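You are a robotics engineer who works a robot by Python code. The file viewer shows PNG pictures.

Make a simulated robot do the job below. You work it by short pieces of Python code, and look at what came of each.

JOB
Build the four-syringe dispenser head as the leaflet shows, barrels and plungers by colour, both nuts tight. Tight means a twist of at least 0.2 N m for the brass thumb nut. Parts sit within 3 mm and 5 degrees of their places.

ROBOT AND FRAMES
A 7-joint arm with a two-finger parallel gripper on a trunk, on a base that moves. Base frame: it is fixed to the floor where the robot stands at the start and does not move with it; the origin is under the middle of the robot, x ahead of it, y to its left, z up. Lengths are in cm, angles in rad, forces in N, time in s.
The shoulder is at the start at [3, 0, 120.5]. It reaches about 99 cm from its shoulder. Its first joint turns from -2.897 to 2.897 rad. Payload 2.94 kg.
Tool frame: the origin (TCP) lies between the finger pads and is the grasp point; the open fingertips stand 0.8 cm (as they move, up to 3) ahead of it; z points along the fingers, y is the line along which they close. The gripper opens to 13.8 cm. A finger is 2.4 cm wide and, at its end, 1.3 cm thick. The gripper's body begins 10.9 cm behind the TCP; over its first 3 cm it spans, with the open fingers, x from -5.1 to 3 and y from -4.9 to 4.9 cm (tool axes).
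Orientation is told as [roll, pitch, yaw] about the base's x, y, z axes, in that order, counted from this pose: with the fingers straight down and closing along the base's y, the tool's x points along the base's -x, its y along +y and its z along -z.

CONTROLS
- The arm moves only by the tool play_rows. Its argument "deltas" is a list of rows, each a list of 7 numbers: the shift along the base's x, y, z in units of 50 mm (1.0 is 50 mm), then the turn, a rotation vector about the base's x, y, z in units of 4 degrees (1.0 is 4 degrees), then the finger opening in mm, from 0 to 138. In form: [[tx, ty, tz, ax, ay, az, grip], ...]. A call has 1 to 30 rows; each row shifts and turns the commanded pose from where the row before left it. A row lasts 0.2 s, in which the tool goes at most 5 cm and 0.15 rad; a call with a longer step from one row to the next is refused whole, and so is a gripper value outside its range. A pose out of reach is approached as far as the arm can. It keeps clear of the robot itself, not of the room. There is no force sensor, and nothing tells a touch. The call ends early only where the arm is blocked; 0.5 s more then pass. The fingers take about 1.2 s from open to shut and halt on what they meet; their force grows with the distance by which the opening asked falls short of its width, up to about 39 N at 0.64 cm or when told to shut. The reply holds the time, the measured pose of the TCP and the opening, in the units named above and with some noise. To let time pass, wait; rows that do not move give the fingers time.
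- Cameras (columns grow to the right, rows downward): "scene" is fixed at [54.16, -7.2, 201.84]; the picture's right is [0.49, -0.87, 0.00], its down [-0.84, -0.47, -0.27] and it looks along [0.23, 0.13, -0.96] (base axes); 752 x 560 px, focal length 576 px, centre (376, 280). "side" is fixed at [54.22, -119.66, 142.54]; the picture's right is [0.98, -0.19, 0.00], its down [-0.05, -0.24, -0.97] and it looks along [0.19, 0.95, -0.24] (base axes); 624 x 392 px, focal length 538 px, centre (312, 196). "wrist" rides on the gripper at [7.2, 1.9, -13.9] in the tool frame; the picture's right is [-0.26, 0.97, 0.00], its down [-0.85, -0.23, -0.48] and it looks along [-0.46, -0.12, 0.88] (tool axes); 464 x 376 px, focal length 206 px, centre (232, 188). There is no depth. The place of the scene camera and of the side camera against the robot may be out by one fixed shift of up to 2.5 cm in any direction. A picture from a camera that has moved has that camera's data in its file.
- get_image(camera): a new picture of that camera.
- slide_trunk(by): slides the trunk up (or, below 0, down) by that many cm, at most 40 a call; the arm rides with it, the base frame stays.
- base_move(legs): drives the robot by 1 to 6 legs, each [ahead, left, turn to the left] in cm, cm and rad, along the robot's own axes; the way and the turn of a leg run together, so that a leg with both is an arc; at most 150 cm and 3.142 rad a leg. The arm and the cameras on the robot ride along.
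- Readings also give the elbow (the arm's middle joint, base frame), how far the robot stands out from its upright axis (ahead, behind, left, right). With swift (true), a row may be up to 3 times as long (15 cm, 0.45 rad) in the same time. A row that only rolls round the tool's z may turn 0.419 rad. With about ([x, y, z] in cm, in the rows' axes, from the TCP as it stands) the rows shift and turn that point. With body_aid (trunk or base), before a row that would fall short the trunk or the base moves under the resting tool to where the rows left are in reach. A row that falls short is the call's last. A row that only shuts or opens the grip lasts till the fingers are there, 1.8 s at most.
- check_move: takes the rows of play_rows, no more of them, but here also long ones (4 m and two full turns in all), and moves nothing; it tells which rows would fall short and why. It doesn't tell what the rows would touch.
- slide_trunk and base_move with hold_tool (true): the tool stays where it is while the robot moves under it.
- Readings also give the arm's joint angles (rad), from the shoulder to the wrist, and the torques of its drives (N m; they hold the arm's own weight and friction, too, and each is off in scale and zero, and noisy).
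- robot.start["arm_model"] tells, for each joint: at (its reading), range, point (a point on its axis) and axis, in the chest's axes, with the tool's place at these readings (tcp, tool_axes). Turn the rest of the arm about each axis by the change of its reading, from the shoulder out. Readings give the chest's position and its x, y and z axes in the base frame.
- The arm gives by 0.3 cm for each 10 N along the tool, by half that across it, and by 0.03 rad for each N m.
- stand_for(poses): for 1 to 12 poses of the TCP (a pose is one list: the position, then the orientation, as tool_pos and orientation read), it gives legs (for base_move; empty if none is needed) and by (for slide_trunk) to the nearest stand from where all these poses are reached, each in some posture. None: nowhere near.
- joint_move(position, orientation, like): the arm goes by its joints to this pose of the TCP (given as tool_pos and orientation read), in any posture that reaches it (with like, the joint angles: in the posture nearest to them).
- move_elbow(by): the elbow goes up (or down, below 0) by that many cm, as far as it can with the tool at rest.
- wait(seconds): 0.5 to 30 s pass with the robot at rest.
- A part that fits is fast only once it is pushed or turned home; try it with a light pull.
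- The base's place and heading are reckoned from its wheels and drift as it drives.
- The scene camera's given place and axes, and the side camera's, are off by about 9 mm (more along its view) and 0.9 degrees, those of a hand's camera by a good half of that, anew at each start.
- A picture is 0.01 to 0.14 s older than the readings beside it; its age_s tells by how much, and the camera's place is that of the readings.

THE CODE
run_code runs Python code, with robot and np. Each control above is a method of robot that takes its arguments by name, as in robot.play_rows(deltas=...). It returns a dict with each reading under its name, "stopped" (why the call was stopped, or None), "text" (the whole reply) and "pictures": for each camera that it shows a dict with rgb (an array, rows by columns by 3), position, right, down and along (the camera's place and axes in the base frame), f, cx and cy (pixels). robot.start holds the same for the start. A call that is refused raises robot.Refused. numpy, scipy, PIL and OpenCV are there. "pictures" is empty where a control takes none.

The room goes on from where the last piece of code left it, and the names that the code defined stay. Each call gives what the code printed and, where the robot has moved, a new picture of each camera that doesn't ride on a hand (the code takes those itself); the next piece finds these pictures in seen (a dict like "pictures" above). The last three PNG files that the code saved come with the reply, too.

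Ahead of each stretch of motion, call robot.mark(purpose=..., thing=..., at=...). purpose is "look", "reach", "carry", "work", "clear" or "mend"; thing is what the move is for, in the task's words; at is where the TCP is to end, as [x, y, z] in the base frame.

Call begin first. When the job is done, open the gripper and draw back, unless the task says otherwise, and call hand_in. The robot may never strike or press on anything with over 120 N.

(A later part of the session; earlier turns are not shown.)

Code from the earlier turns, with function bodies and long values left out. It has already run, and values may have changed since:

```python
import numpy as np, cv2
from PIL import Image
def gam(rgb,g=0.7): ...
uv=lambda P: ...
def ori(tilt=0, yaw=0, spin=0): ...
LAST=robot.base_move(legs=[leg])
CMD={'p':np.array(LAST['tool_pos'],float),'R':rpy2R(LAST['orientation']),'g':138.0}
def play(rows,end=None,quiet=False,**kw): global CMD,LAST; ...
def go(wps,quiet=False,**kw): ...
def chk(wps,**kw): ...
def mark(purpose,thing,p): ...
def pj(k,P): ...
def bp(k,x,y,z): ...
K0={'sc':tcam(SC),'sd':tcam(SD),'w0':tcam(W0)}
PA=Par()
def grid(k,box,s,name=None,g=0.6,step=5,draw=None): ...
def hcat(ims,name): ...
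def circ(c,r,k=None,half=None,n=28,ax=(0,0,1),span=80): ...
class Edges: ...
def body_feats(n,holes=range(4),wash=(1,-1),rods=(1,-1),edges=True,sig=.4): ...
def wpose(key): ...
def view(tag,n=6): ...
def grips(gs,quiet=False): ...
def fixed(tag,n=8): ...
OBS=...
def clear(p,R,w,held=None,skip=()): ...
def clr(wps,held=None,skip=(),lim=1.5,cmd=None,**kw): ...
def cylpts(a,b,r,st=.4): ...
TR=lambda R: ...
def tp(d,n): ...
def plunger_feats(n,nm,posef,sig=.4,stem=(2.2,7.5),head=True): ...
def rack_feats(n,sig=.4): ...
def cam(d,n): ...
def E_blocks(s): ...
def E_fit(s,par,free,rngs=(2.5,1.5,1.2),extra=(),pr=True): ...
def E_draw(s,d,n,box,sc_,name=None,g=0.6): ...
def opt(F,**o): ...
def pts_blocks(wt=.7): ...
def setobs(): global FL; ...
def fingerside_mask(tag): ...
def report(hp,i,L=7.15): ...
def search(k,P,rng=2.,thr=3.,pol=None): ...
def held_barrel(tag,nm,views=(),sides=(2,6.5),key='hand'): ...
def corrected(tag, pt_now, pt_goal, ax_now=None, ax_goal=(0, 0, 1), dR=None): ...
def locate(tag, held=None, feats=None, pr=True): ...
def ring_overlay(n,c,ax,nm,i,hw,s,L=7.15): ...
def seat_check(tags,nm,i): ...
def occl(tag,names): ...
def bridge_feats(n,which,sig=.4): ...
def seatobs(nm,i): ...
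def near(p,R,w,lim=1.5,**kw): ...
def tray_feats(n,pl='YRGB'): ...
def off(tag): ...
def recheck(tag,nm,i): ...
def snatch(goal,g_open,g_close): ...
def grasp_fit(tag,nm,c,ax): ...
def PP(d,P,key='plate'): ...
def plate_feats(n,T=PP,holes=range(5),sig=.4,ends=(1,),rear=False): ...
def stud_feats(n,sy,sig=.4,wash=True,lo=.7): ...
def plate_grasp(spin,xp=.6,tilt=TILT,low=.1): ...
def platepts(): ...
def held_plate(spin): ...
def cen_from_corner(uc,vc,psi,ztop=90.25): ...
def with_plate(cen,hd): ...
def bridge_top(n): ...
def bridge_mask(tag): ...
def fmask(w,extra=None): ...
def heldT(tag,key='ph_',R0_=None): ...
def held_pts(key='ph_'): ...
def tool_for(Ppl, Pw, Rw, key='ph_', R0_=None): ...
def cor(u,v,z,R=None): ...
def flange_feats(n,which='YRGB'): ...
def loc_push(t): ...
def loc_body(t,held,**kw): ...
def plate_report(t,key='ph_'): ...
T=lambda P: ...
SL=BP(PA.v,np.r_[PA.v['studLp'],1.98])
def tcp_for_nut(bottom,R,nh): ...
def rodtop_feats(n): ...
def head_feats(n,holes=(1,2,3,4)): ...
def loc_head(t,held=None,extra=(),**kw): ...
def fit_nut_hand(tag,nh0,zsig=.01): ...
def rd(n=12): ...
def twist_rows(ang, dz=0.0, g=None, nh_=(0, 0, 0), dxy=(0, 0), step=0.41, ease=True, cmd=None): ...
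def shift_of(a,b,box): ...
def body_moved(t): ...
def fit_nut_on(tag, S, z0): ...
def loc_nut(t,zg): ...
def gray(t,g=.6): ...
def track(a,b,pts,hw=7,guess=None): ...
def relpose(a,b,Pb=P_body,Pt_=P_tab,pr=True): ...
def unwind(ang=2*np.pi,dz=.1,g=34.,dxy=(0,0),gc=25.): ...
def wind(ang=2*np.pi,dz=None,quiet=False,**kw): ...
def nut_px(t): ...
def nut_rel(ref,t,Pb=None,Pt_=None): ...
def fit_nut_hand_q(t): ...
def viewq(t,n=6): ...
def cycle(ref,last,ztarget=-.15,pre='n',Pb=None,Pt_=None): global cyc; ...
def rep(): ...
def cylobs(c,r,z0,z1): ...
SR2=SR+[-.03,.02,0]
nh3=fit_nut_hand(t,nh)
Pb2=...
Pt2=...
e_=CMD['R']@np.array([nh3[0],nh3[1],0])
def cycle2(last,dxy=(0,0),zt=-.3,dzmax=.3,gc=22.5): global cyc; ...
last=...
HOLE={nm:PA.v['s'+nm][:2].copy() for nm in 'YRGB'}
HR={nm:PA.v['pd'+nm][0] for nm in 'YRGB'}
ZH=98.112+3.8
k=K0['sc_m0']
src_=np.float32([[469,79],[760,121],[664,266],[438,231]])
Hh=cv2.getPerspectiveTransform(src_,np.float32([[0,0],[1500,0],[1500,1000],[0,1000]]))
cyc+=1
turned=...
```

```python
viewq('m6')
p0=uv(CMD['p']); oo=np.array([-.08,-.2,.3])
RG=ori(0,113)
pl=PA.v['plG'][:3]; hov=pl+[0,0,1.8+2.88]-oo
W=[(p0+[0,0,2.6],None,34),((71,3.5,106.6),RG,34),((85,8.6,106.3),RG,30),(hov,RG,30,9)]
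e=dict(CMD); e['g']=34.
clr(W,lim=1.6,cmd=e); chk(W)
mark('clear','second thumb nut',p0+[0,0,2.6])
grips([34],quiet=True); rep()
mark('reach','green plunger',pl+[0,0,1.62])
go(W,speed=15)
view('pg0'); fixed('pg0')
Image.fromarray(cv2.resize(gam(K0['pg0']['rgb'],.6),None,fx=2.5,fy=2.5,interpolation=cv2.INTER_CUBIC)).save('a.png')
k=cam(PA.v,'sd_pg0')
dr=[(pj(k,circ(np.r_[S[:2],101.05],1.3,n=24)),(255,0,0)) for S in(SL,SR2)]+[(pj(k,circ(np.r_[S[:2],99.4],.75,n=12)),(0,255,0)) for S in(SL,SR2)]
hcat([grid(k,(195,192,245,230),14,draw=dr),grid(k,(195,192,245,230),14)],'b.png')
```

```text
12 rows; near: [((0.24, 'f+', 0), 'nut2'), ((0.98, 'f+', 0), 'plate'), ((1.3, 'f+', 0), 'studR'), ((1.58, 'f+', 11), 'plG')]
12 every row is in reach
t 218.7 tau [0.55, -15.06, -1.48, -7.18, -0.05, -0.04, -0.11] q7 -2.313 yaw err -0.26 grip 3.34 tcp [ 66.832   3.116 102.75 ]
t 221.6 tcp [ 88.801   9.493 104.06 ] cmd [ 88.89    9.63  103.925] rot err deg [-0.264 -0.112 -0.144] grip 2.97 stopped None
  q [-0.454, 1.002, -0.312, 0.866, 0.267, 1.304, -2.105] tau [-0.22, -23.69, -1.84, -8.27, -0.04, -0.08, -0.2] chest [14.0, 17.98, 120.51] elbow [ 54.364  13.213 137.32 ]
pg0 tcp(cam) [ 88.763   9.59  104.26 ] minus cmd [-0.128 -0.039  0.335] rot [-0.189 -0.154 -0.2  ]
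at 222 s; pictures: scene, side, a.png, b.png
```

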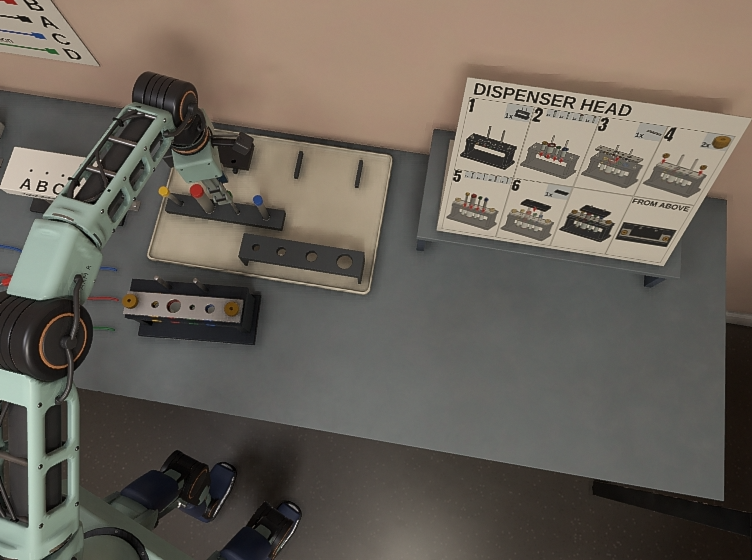

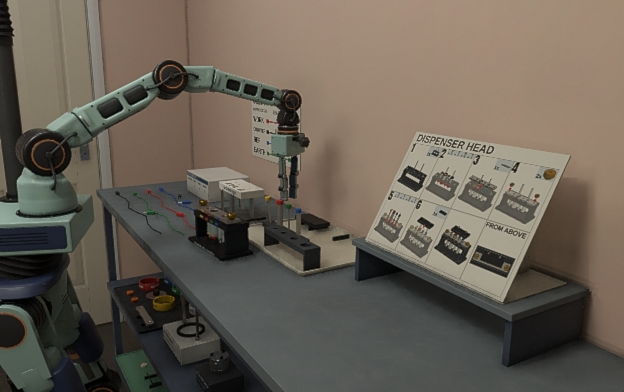

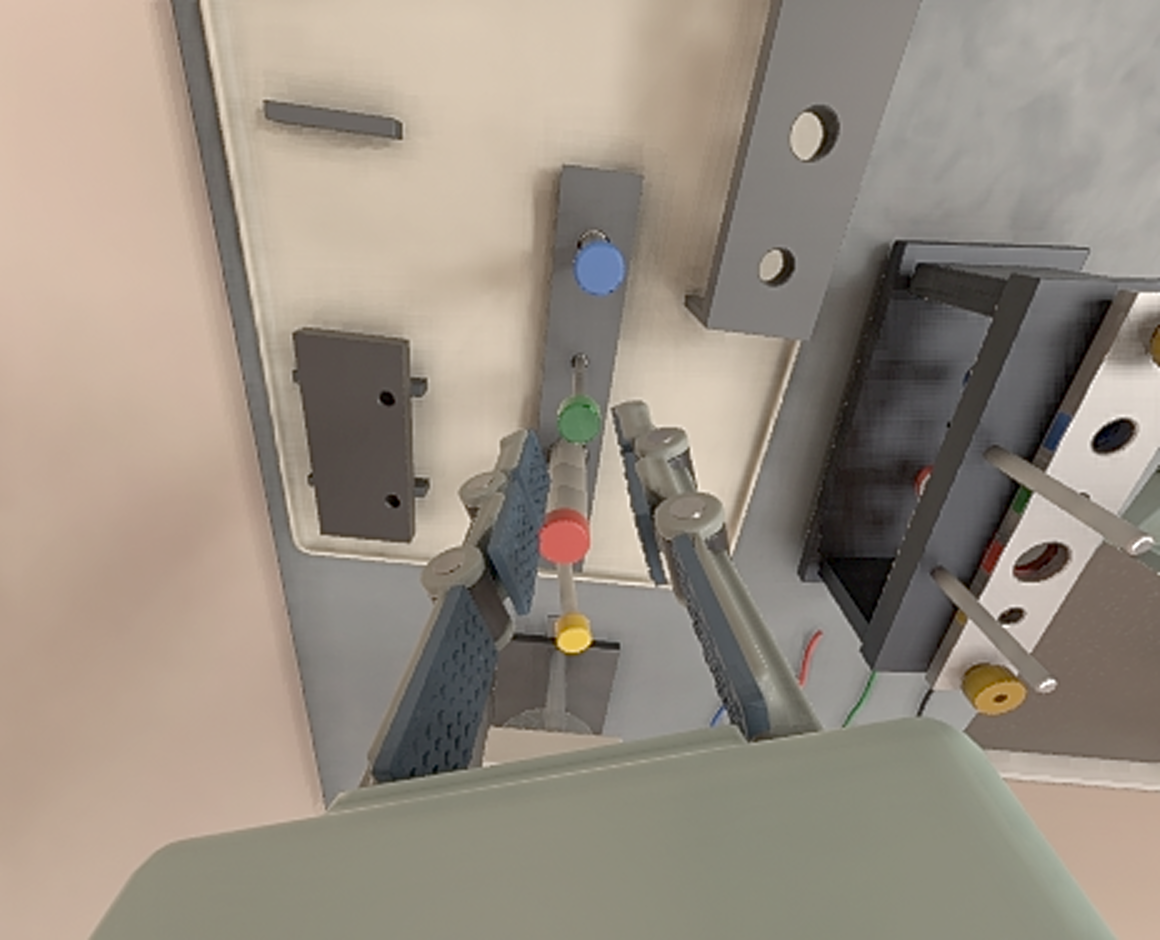

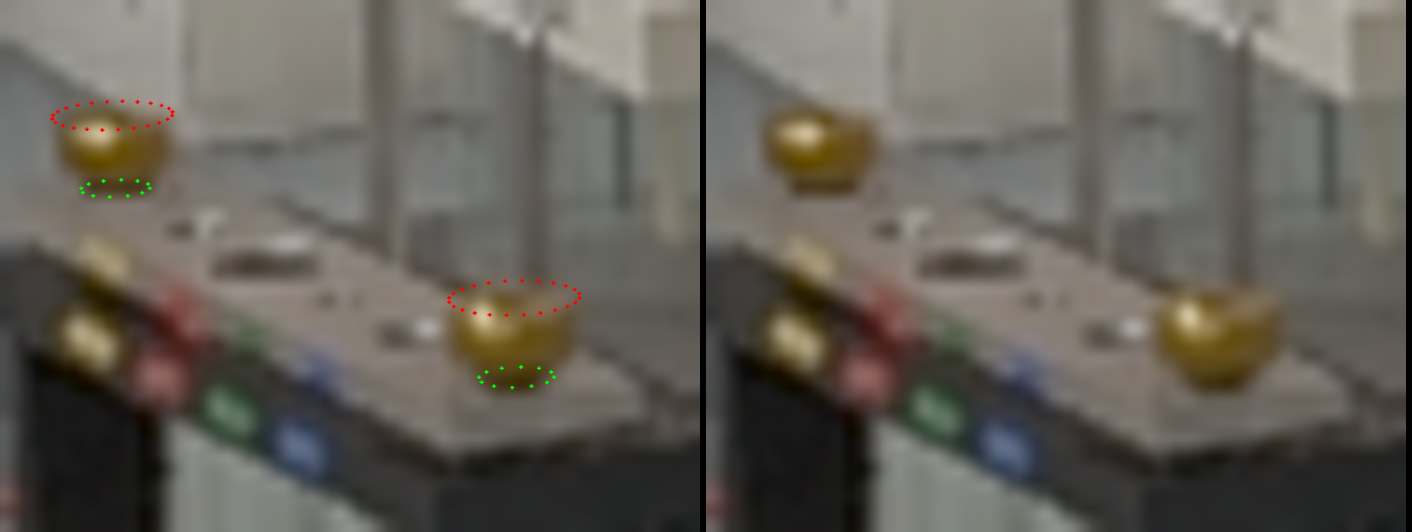

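```python
t='pg0'
def rack_all(n):
    return rack_feats(n)
E=locate(t,feats=tray_feats(t,'RGB')+bridge_top(t)+body_feats(t,holes=(),wash=())+plate_feats(t,holes=(1,2,4),ends=()))
p,R=tp(PA.v,t); print(p,off(t))
PA.add('tmp5',PA.v['plG'].copy(),[.2,.2,.03,.02,.02])
E2=Edges(opt(plunger_feats(t,'G',wpose('tmp5')),mask=K0[t]['mask'])); E2.fit(PA,['tmp5'],rngs=(2,1.3,1))
E.draw(PA.v,t,(190,50,290,270),5,'a.png')
k=cam(PA.v,t); grid(k,(205,130,255,200),14,'b.png');
```

```text
edges 334 median |r|/sig 0.66
   e_pg0 [ 0.022 -0.072  0.019  0.001 -0.     0.   ] +- [0.02  0.022 0.02  0.001 0.001 0.   ]
[ 88.783   9.531 104.286] [-0.107 -0.099  0.361]
edges 33 median |r|/sig 0.38
   tmp5 [88.752  9.432 99.538 -0.001 -0.013] +- [0.017 0.022 0.03  0.006 0.019]
at 222 s; pictures: a.png, b.png
```

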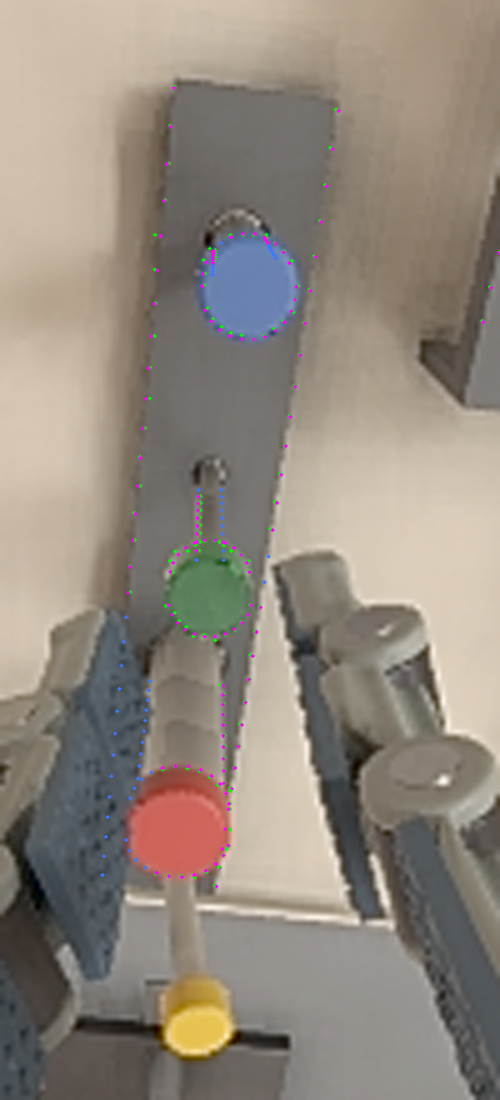

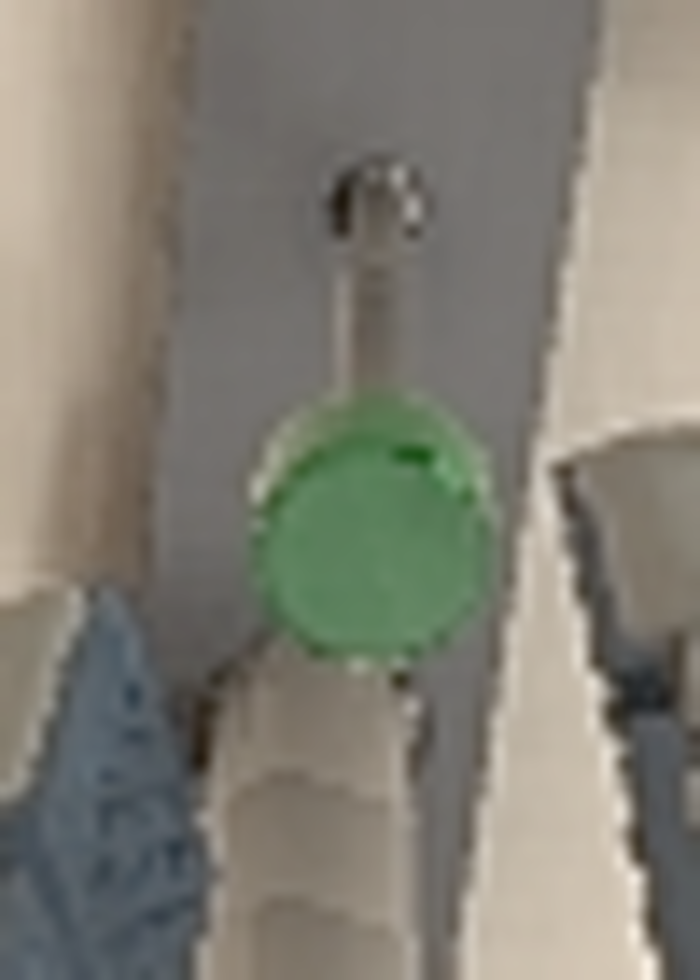

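```python
og=off('pg0'); pg=np.array([88.77,9.43,101.16])
go([(pg-og,RG,30)],speed=7)
grips([8])
t='pg1'; view(t)
E=locate(t,feats=tray_feats(t,'RB')+bridge_top(t)+body_feats(t,holes=(),wash=()))
p,R=tp(PA.v,t); print(p,off(t))
PA.add('tmp5',np.array([88.77,9.43,99.545,0,0]),[.2,.2,.03,.03,.03])
E2=Edges(opt(plunger_feats(t,'G',wpose('tmp5'),stem=(3,8.5)),mask=K0[t]['mask'])); E2.fit(PA,['tmp5'],rngs=(2,1.3,1))
c,ax=wpose('tmp5')(PA.v); print('head top in tool',R.T@(c-p),'axis',R.T@ax)
Image.fromarray(cv2.resize(gam(K0[t]['rgb'],.6),None,fx=2.5,fy=2.5,interpolation=cv2.INTER_CUBIC)).save('a.png')
E2.draw(PA.v,t,(205,130,255,200),14,'b.png');
```

```text
t 223.0 tcp [ 88.667   9.446 100.69 ] cmd [ 88.877   9.529 100.799] rot err deg [-0.264 -0.112 -0.144] grip 2.97 stopped None
  q [-0.466, 1.031, -0.333, 0.901, 0.297, 1.246, -2.122] tau [0.28, -24.51, -1.94, -8.1, -0.08, -0.12, -0.15] chest [14.03, 17.88, 120.33] elbow [ 54.905  14.112 136.05 ]
t 223.7 tcp [ 88.663   9.437 100.7  ] cmd [ 88.877   9.529 100.799] rot err deg [-0.219 -0.217 -0.143] grip 1.79 stopped None
  q [-0.466, 1.031, -0.333, 0.901, 0.297, 1.246, -2.122] tau [0.05, -23.82, -2.06, -8.43, -0.07, -0.05, -0.17] chest [14.04, 17.85, 120.35] elbow [ 54.905  14.112 136.05 ]
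pg1 tcp(cam) [ 88.846   9.412 101.146] minus cmd [-0.031 -0.116  0.346] rot [-0.211 -0.229 -0.203]
edges 180 median |r|/sig 0.61
   e_pg1 [-0.076 -0.012 -0.028  0.001 -0.001  0.001] +- [0.02  0.023 0.02  0.001 0.001 0.001]
[ 88.783   9.411 101.123] [-0.094 -0.118  0.323]
edges 29 median |r|/sig 0.36
   tmp5 [88.763  9.412 99.543  0.002 -0.008] +- [0.03  0.029 0.03  0.006 0.026]
head top in tool [-0.016  0.024  1.58 ] axis [ 0.013 -0.002 -1.   ]
at 224 s; pictures: scene, side, a.png, b.png
```

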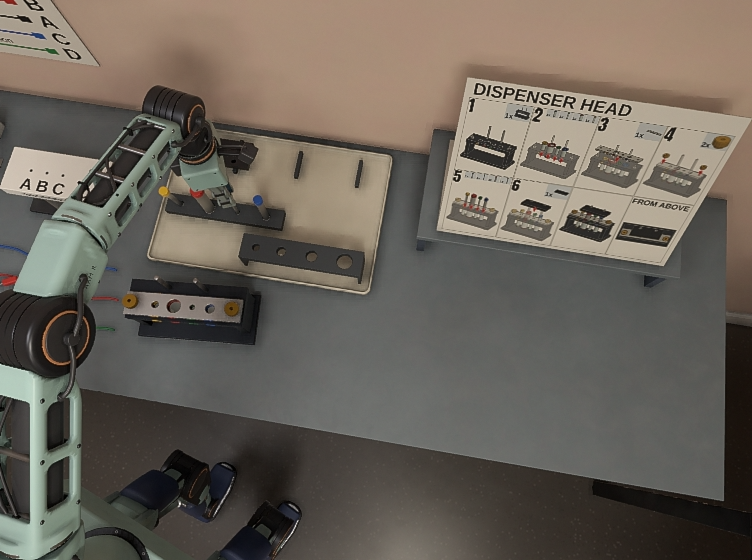

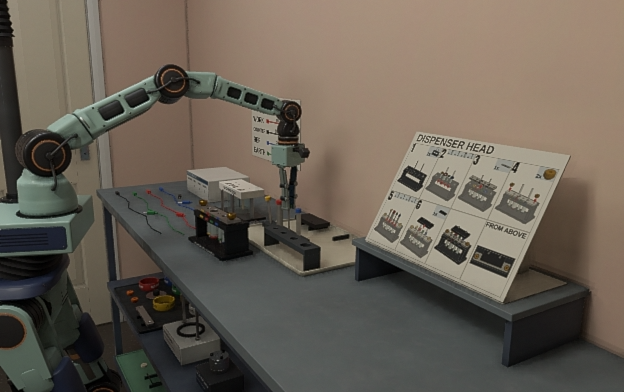

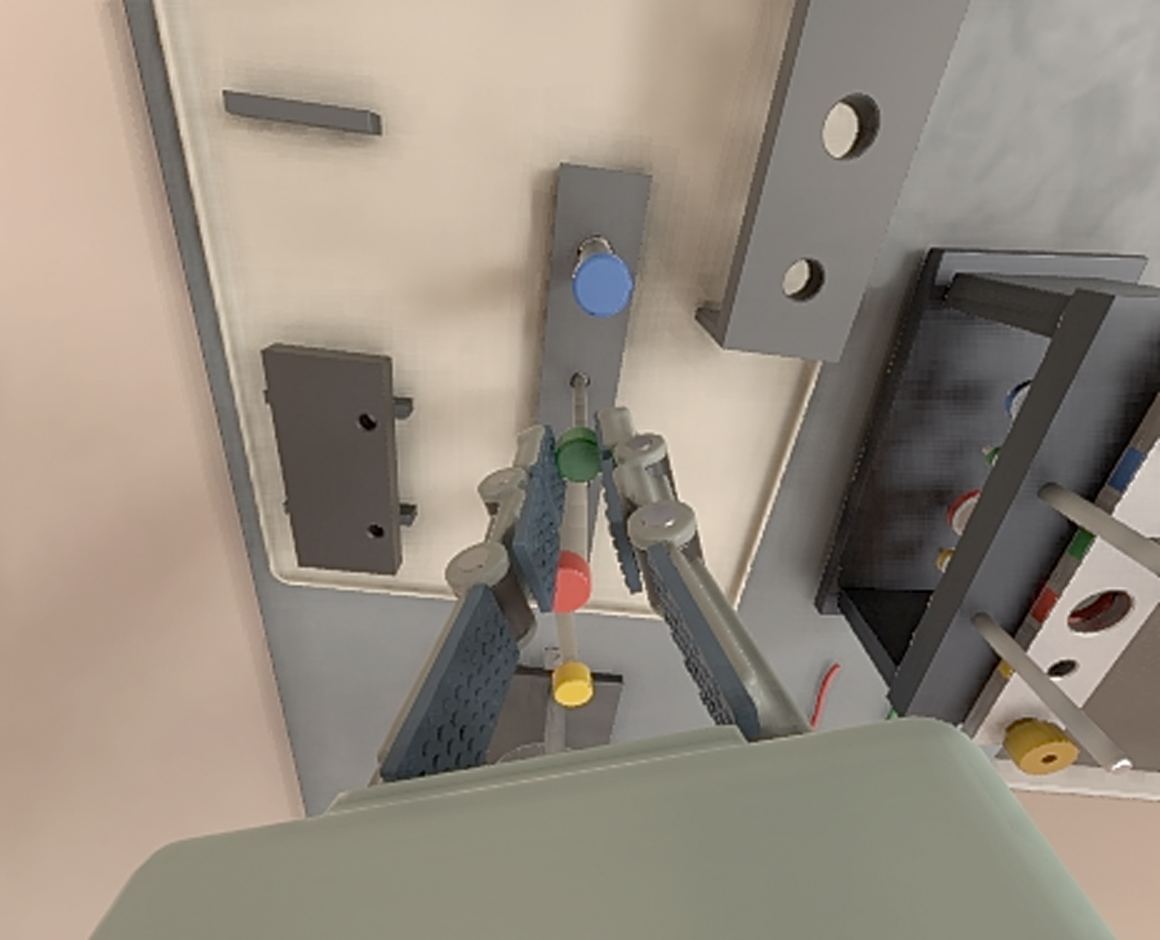

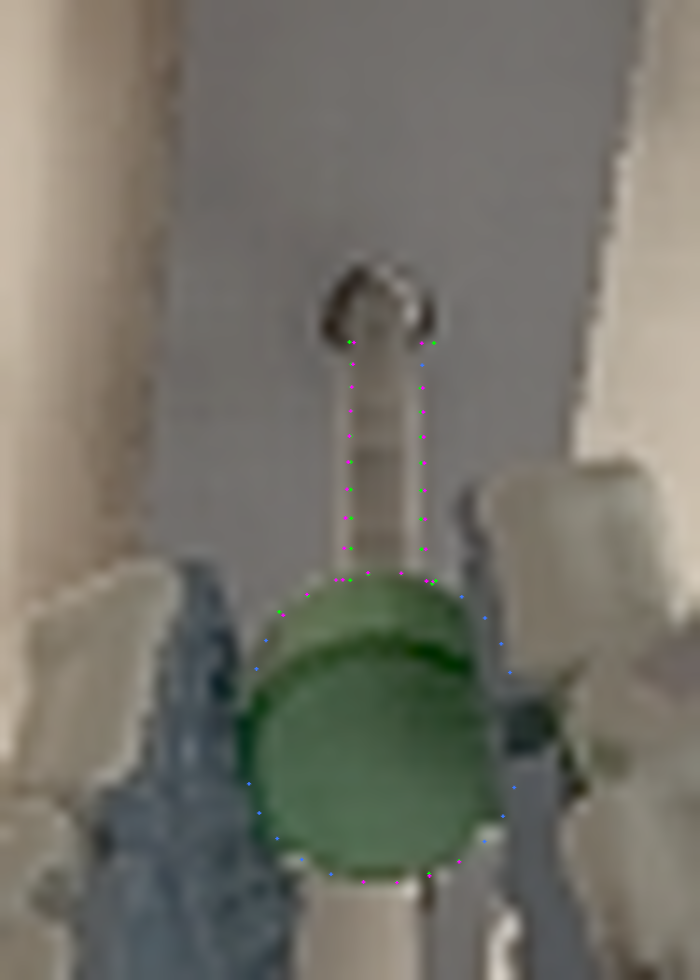

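```python
LP=10.63
def held_pl(nm,zh): 
    r=PA.v['pd'+nm]; return np.vstack([cylpts([0,0,zh],[0,0,zh+1.1],r[0]),cylpts([0,0,zh+1.1],[0,0,zh+LP],r[1]+.05)])
zh=1.58; heldP=held_pl('G',zh)
p0=uv(CMD['p']); oo=np.array([-.08,-.17,.36])
tgt=np.r_[HOLE['G'],99.4+1.3+LP+zh]-oo
W=[(p0+[0,0,2.3],None,8,8),((87,10,108),RG,8),((78,12.3,113.6),RG,8),((70,12.3,113.6),RG,8),(tgt+[0,0,.4],RG,8,9),(tgt,RG,8,5)]
clr(W,held=heldP,skip=('plG',),lim=1.6); chk(W)
mark('carry','green plunger',np.r_[HOLE['G'],98.112+4.3+zh])
go(W,speed=15)
t='pg2'; view(t); fixed(t)
Image.fromarray(cv2.resize(gam(K0[t]['rgb'],.7),None,fx=2.5,fy=2.5,interpolation=cv2.INTER_CUBIC)).save('a.png')
k=cam(PA.v,'sd_'+t); grid(k,(190,150,250,230),12,'b.png');
```

```text
15 rows; near: [((-1.18, 'held', 0), 'prack'), ((-0.1, 'held', 0), 'floor'), ((0.94, 'held', 14), 'plate')]
15 every row is in reach
t 227.1 tcp [ 66.287  10.648 112.61 ] cmd [ 66.431  10.676 112.55 ] rot err deg [-0.278  0.069 -0.201] grip 1.79 stopped None
  q [-0.691, 0.269, -0.414, 1.852, 0.119, 1.047, -2.084] tau [-0.58, -12.89, -1.0, -8.41, -0.14, -0.07, -0.12] chest [14.0, 18.11, 120.53] elbow [ 34.382  14.19  154.48 ]
pg2 tcp(cam) [ 66.488  10.701 112.814] minus cmd [0.057 0.025 0.264] rot [-0.092 -0.006 -0.212]
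at 227 s; pictures: scene, side, a.png, b.png
```

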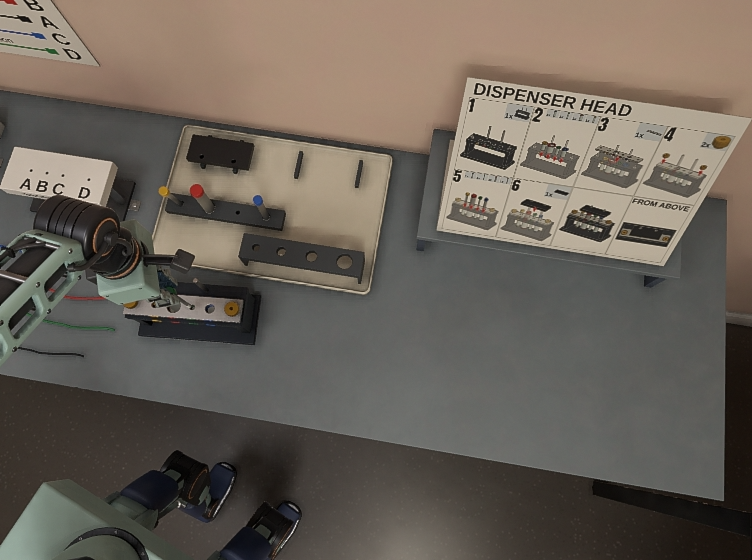

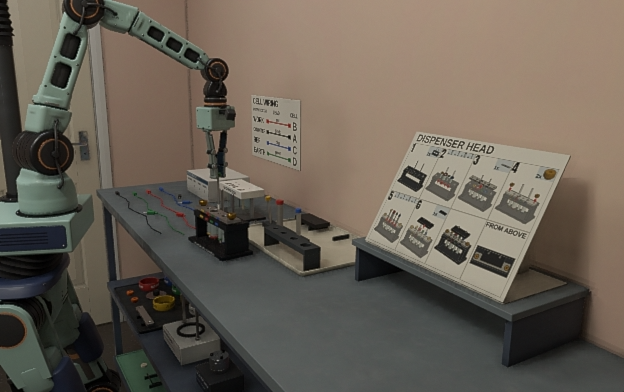

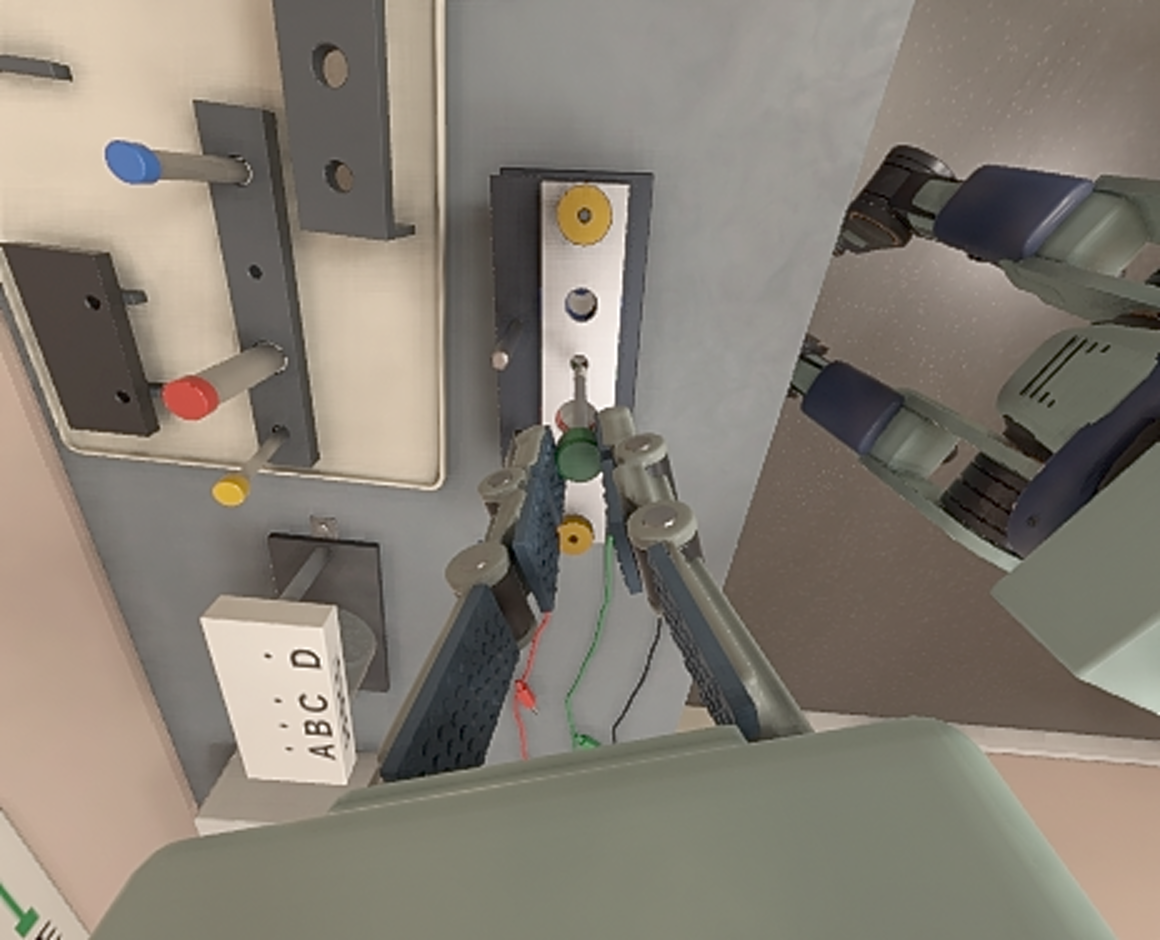

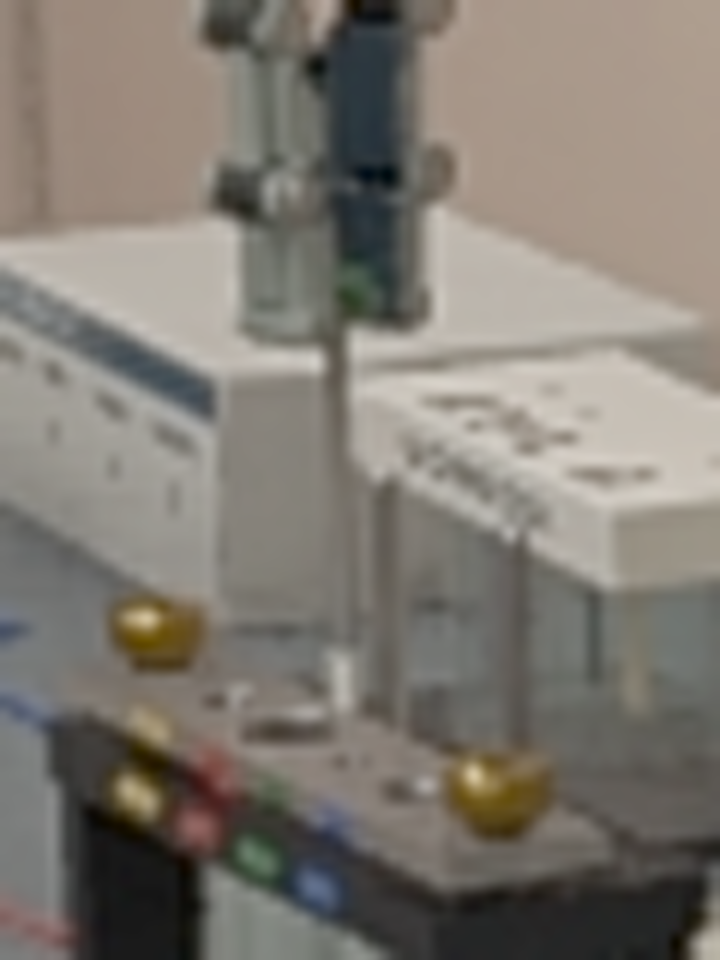

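```python
t='pg2'
def nuts_feats(n): return [(n,lambda d,k,S=S:circ(np.r_[S[:2],101.12],1.25,k,'far',24),.5) for S in(SL,SR2)]
E=locate(t,heldP,feats=tray_feats(t,'RB')+bridge_top(t)+body_feats(t,holes=(),wash=())+plate_feats(t,holes=(4,),ends=(1,-1),rear=False))
p,R=tp(PA.v,t); print(p,off(t))
k=cam(PA.v,t)
# in-hand line from the grasp picture: head top and the rack hole
p1_,R1_=tp(PA.v,'pg1'); k1=cam(PA.v,'pg1')
PA.add('tmp',np.array([88.8,9.43,90.42]),[.2,.2,.01]); PA.add('tr',[.42],[.1])
Edges([('pg1',lambda d,k:circ(d['tmp'],d['tr'][0],k,'near',24,span=120),.3)]).fit(PA,['tmp','tr'],rngs=(1.5,1,.8))
hA=np.array([-.016,.024,1.58]); hB=R1_.T@(PA.v['tmp']-p1_); print('rack hole in tool',hB)
axh=(hB-hA)/np.linalg.norm(hB-hA); tip=hA+axh*LP; print('tip',tip)
T=p+R@tip; print('tip - hole',T-np.r_[HOLE['G'],99.4])
dr=[(pj(k,circ(T,.37,n=14)),(255,0,0)),(pj(k,circ(T+[0,0,1.4],.37,n=14)),(255,0,255)),(pj(k,circ(np.r_[HOLE['G'],99.4],.44,n=14)),(0,200,0)),(pj(k,circ(np.r_[HOLE['B'],99.4],.84,n=24)),(0,200,0)),(pj(k,circ(p+R@hA,.87,n=24)),(255,0,0))]
hcat([grid(k,(214,110,250,196),12,g=1,draw=dr),grid(k,(214,110,250,196),12,g=1)],'a.png')
ks=cam(PA.v,'sd_'+t); dr=[(pj(ks,circ(T,.37,n=8)),(255,0,0)),(pj(ks,circ(np.r_[HOLE['G'],99.4],.44,n=8)),(0,200,0)),(pj(ks,circ(p+R@hA,.87,n=10)),(255,0,0))]
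hcat([grid(ks,(205,165,235,220),16,draw=dr),grid(ks,(205,165,235,220),16)],'b.png')
```

```text
edges 265 median |r|/sig 0.41
   e_pg2 [-0.126 -0.139  0.101  0.     0.002  0.   ] +- [0.029 0.035 0.028 0.001 0.001 0.   ]
[ 66.338  10.565 112.918] [-0.093 -0.111  0.368]
edges 12 median |r|/sig 0.73
   tmp [88.908  9.499 90.42 ] +- [0.016 0.029 0.01 ]
   tr [0.46] +- [0.016]
rack hole in tool [-0.083 -0.109 10.703]
tip [-0.094 -0.131 12.209]
tip - hole [0.054 0.179 1.309]
at 227 s; pictures: a.png, b.png
```

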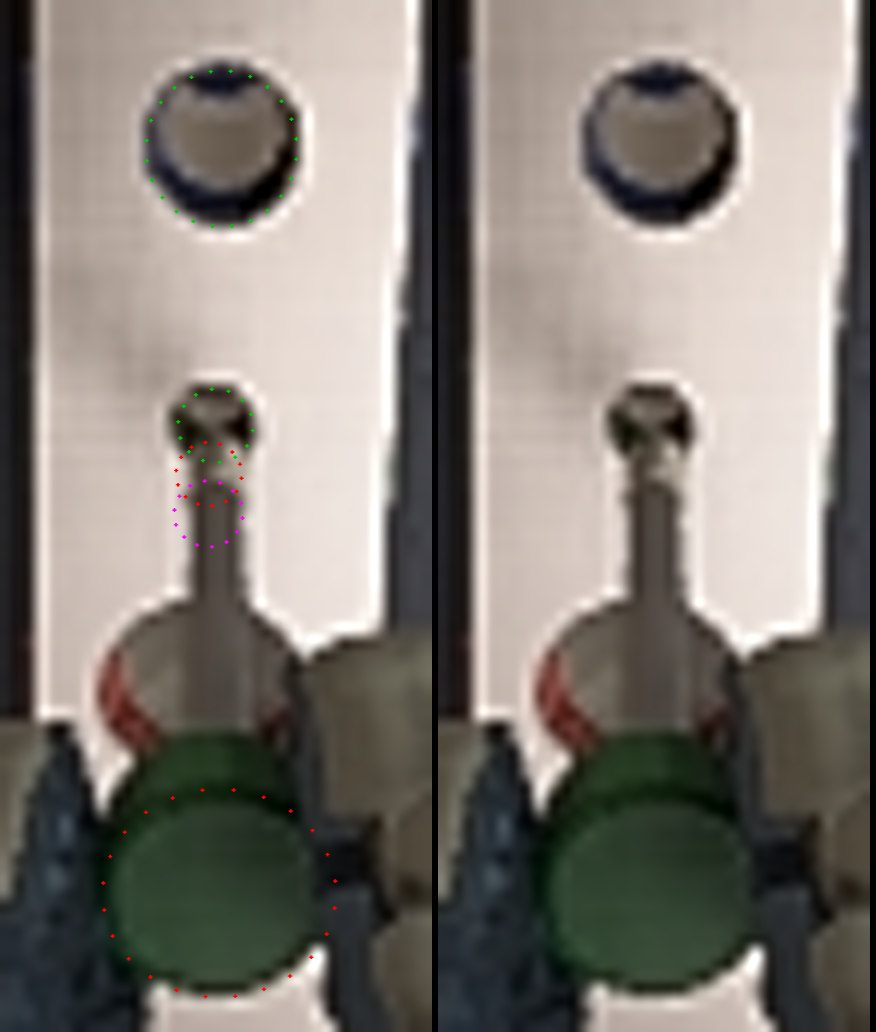

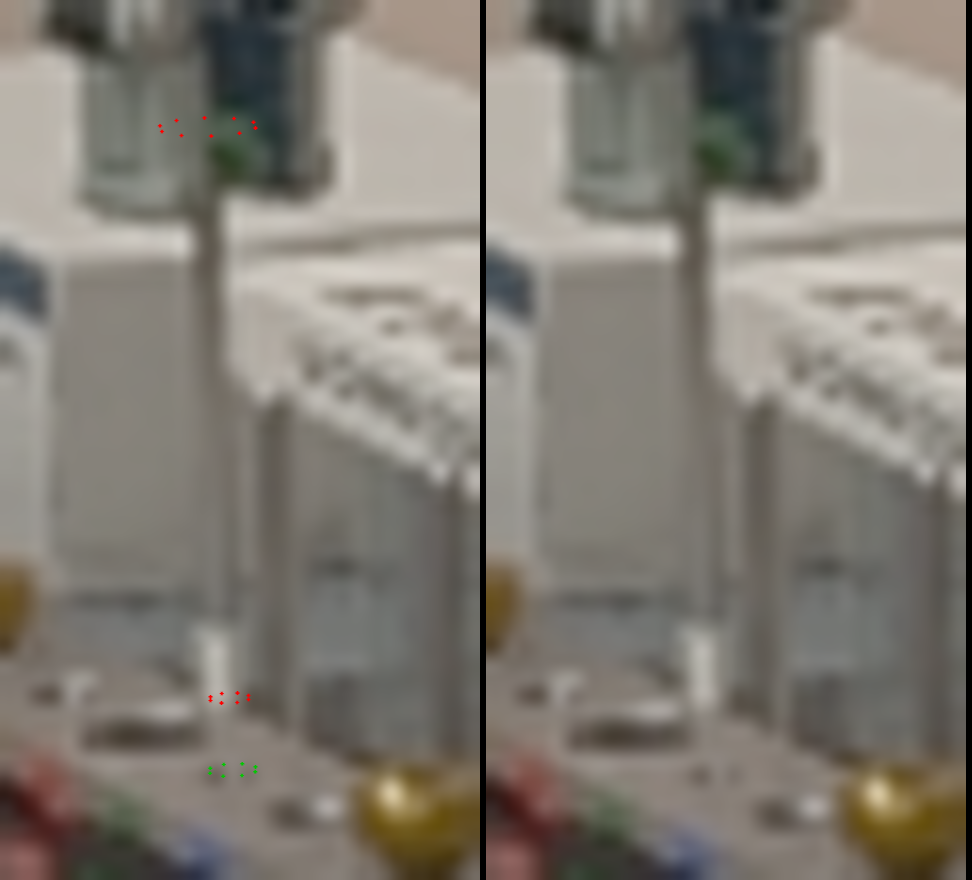

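```python
def fit_pl(t,nm,zh,rt,x0=None,pr=True):
    # head top (x,y) and tip (x,y) in the tool
    PA.add('ph4',np.zeros(4) if x0 is None else np.array(x0),[.15,.15,.3,.3])
    def pose(d):
        p,R=tp(d,t); a=np.r_[d['ph4'][:2],zh]; b=np.r_[d['ph4'][2:],zh+LP]; return p+R@a,R@(a-b)/np.linalg.norm(a-b)
    at=lambda d,h:pose(d)[0]-pose(d)[1]*h
    F=plunger_feats(t,nm,pose,stem=(3.2,9.))
    F.append((t,lambda d,k:circ(at(d,LP),rt,k,'near',14,pose(d)[1],55),.3))
    E=Edges(opt(F,mask=K0[t]['mask'])); E.fit(PA,['ph4'],rngs=(2,1.3,1),pr=pr); return E,at(PA.v,0),at(PA.v,LP)
LP=10.68
E2,Hd,T=fit_pl('pg2','G',zh,.35,[0,0,.03,-.05])
PA.add('tmp',np.r_[HOLE['G'],99.4],[.2,.2,.01]); PA.add('tr',[.5],[.05])
E3=Edges([('pg2',lambda d,k:circ(d['tmp'],d['tr'][0],k,'near',28,span=130),.3)]); E3.fit(PA,['tmp','tr'],rngs=(1.5,1,.8))
hole=PA.v['tmp'].copy(); print('head',Hd,'tip',T,'tip-hole',T-hole,'tip-bore',T[:2]-HOLE['G'])
print('manual',bp(k,214+213/12,110+458/12,T[2])-bp(k,214+212/12,110+421/12,99.4))
hcat([E2.draw(PA.v,'pg2',(218,134,246,196),16,g=1),E3.draw(PA.v,'pg2',(218,134,246,196),16,g=1),grid(k,(218,134,246,196),16,g=1)],'a.png')
```

```text
edges 35 median |r|/sig 0.41
   ph4 [-0.006  0.011 -0.078 -0.025] +- [0.015 0.027 0.021 0.023]
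edges 14 median |r|/sig 0.26
   tmp [66.386 10.499 99.4  ] +- [0.015 0.022 0.01 ]
   tr [0.498] +- [0.014]
head [ 66.323  10.564 111.338] tip [ 66.313  10.629 100.658] tip-hole [-0.073  0.13   1.258] tip-bore [-0.038  0.123]
manual [-0.021  0.056  1.258]
at 227 s; pictures: a.png
```

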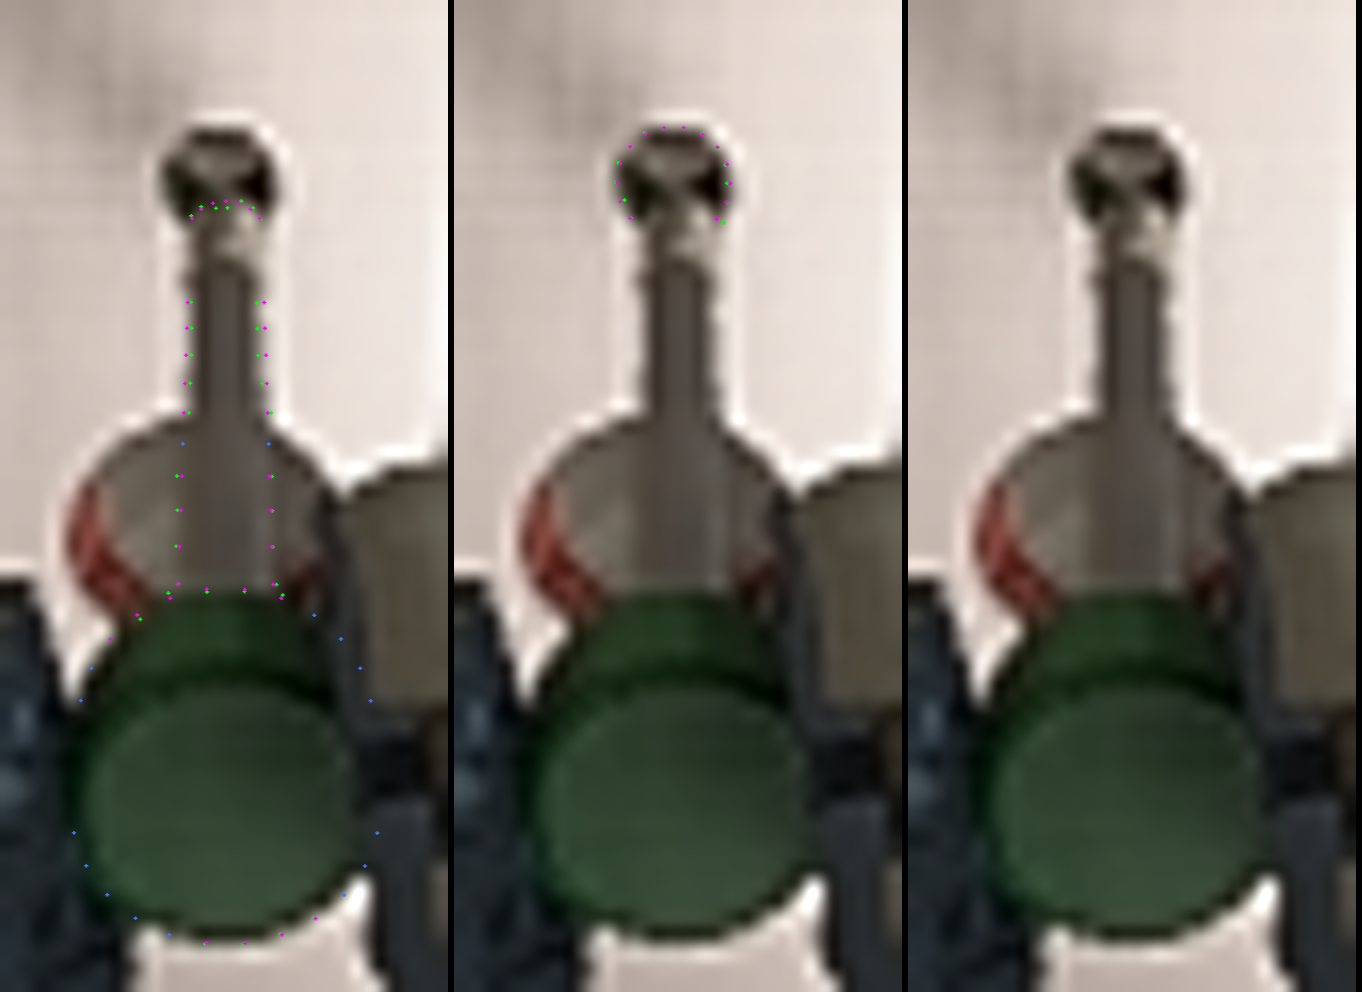

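```python
aim=(hole[:2]+HOLE['G'])/2
pc,Rc=corrected('pg2',T,np.r_[aim,98.3]); print(pc)
go([(pc+[0,0,1.6],Rc,8),(pc,Rc,8)],speed=3.5)
def chk_pl(t,nm,rt,x0,pl):
    view(t)
    E=locate(t,heldP,feats=tray_feats(t,pl)+bridge_top(t)+body_feats(t,holes=(),wash=())+plate_feats(t,holes=(),ends=(1,-1),rear=False))
    p,R=tp(PA.v,t); print('tcp',p,'off',off(t))
    PA.add('ph4',np.array(x0),[.15,.15,.1,.1])
    def pose(d):
        p,R=tp(d,t); a=np.r_[d['ph4'][:2],zh]; b=np.r_[d['ph4'][2:],zh+LP]; return p+R@a,R@(a-b)/np.linalg.norm(a-b)
    hmax=min(9.,p[2]-zh-99.9)
    E2=Edges(opt(plunger_feats(t,nm,pose,stem=(3.2,hmax) if hmax>3.7 else None),mask=K0[t]['mask'])); E2.fit(PA,['ph4'],rngs=(2,1.3,1))
    c,ax=pose(PA.v); print('head-bore',c[:2]-HOLE[nm],'z',c[2],'tip-bore',(c-ax*LP)[:2]-HOLE[nm],'z',(c-ax*LP)[2])
    k=cam(PA.v,t); hcat([E2.draw(PA.v,t,(208,130,256,200),12,g=1),grid(k,(208,130,256,200),12,g=1)],'a.png')
    return c,ax
xg=PA.v['ph4'].copy()
c,ax=chk_pl('pg3','G',.35,xg,'RB')
```

```text
[ 66.486  10.549 110.192]
t 228.6 tcp [ 66.358  10.611 110.12 ] cmd [ 66.486  10.549 110.192] rot err deg [-0.278  0.069 -0.201] grip 1.79 stopped None
  q [-0.677, 0.302, -0.401, 1.883, 0.134, 0.984, -2.1] tau [0.43, -13.36, -0.92, -8.0, 0.0, -0.05, -0.14] chest [14.0, 18.11, 120.53] elbow [ 35.256  14.106 153.8  ]
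pg3 tcp(cam) [ 66.449  10.531 110.493] minus cmd [-0.037 -0.018  0.301] rot [-0.184  0.022 -0.214]
edges 247 median |r|/sig 0.35
   e_pg3 [-0.038 -0.093  0.013  0.002  0.001 -0.   ] +- [0.025 0.031 0.026 0.001 0.001 0.   ]
tcp [ 66.403  10.473 110.527] off [-0.083 -0.076  0.335]
edges 29 median |r|/sig 0.26
   ph4 [-0.009 -0.036 -0.089  0.008] +- [0.016 0.031 0.094 0.041]
head-bore [ 0.081 -0.012] z 108.94658970442974 tip-bore [-0.001  0.035] z 98.2670125739662
at 229 s; pictures: scene, side, a.png
```

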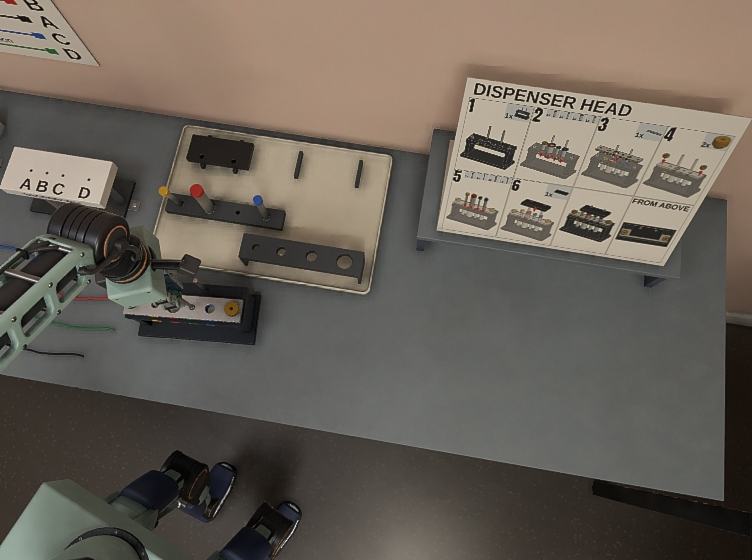

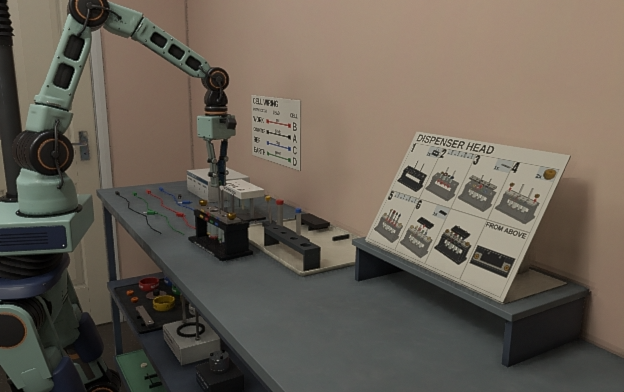

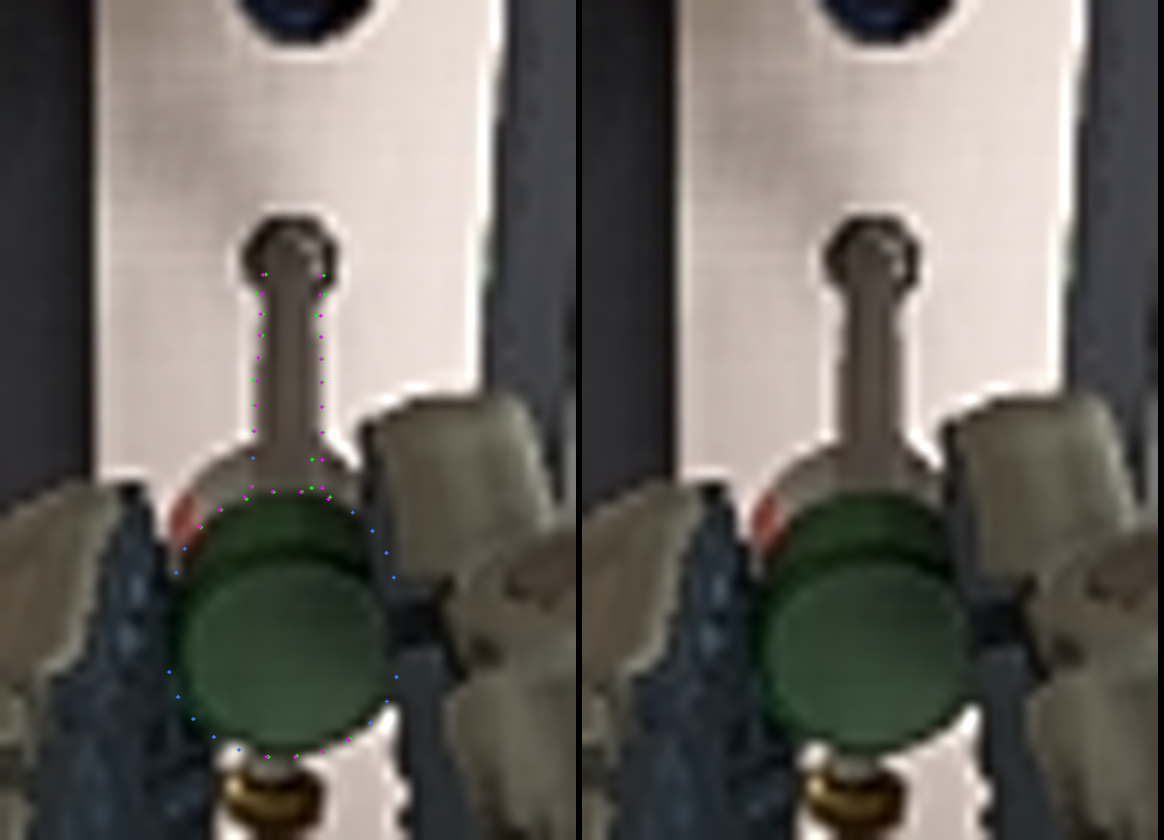

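```python
pc=uv(CMD['p'])+[-.04,0,103.05-c[2]]
print(near(pc+off('pg3'),TR(CMD['R']),1.79,lim=1.2))
mark('work','green plunger',np.r_[HOLE['G'],102.6+zh])
go([(pc+[0,0,.8],None,8),(pc,None,8,2.5)],speed=5)
c,ax=chk_pl('pg4','G',.35,xg,'RB')
```

```text
[(0.88, 'f-', 'rodR')]
t 230.7 tcp [ 66.334  10.428 104.4  ] cmd [ 66.446  10.549 104.295] rot err deg [-0.233 -0.036 -0.201] grip 1.79 stopped None
  q [-0.663, 0.393, -0.394, 1.948, 0.194, 0.838, -2.149] tau [-0.05, -14.2, -1.13, -7.05, -0.03, -0.07, -0.15] chest [14.0, 18.11, 120.49] elbow [ 38.407  14.896 152.25 ]
pg4 tcp(cam) [ 66.495  10.484 104.652] minus cmd [ 0.048 -0.065  0.357] rot [-0.189 -0.016 -0.213]
edges 213 median |r|/sig 0.31
   e_pg4 [-0.058 -0.086  0.011  0.002  0.     0.001] +- [0.017 0.022 0.025 0.001 0.001 0.   ]
tcp [ 66.423  10.431 104.682] off [-0.023 -0.119  0.387]
edges 10 median |r|/sig 0.18
   ph4 [-0.018  0.006 -0.08  -0.026] +- [0.016 0.037 0.099 0.1  ]
head-bore [ 0.06  -0.063] z 103.10205142142823 tip-bore [ 0.066 -0.004] z 92.42221311377544
at 231 s; pictures: scene, side, a.png
```

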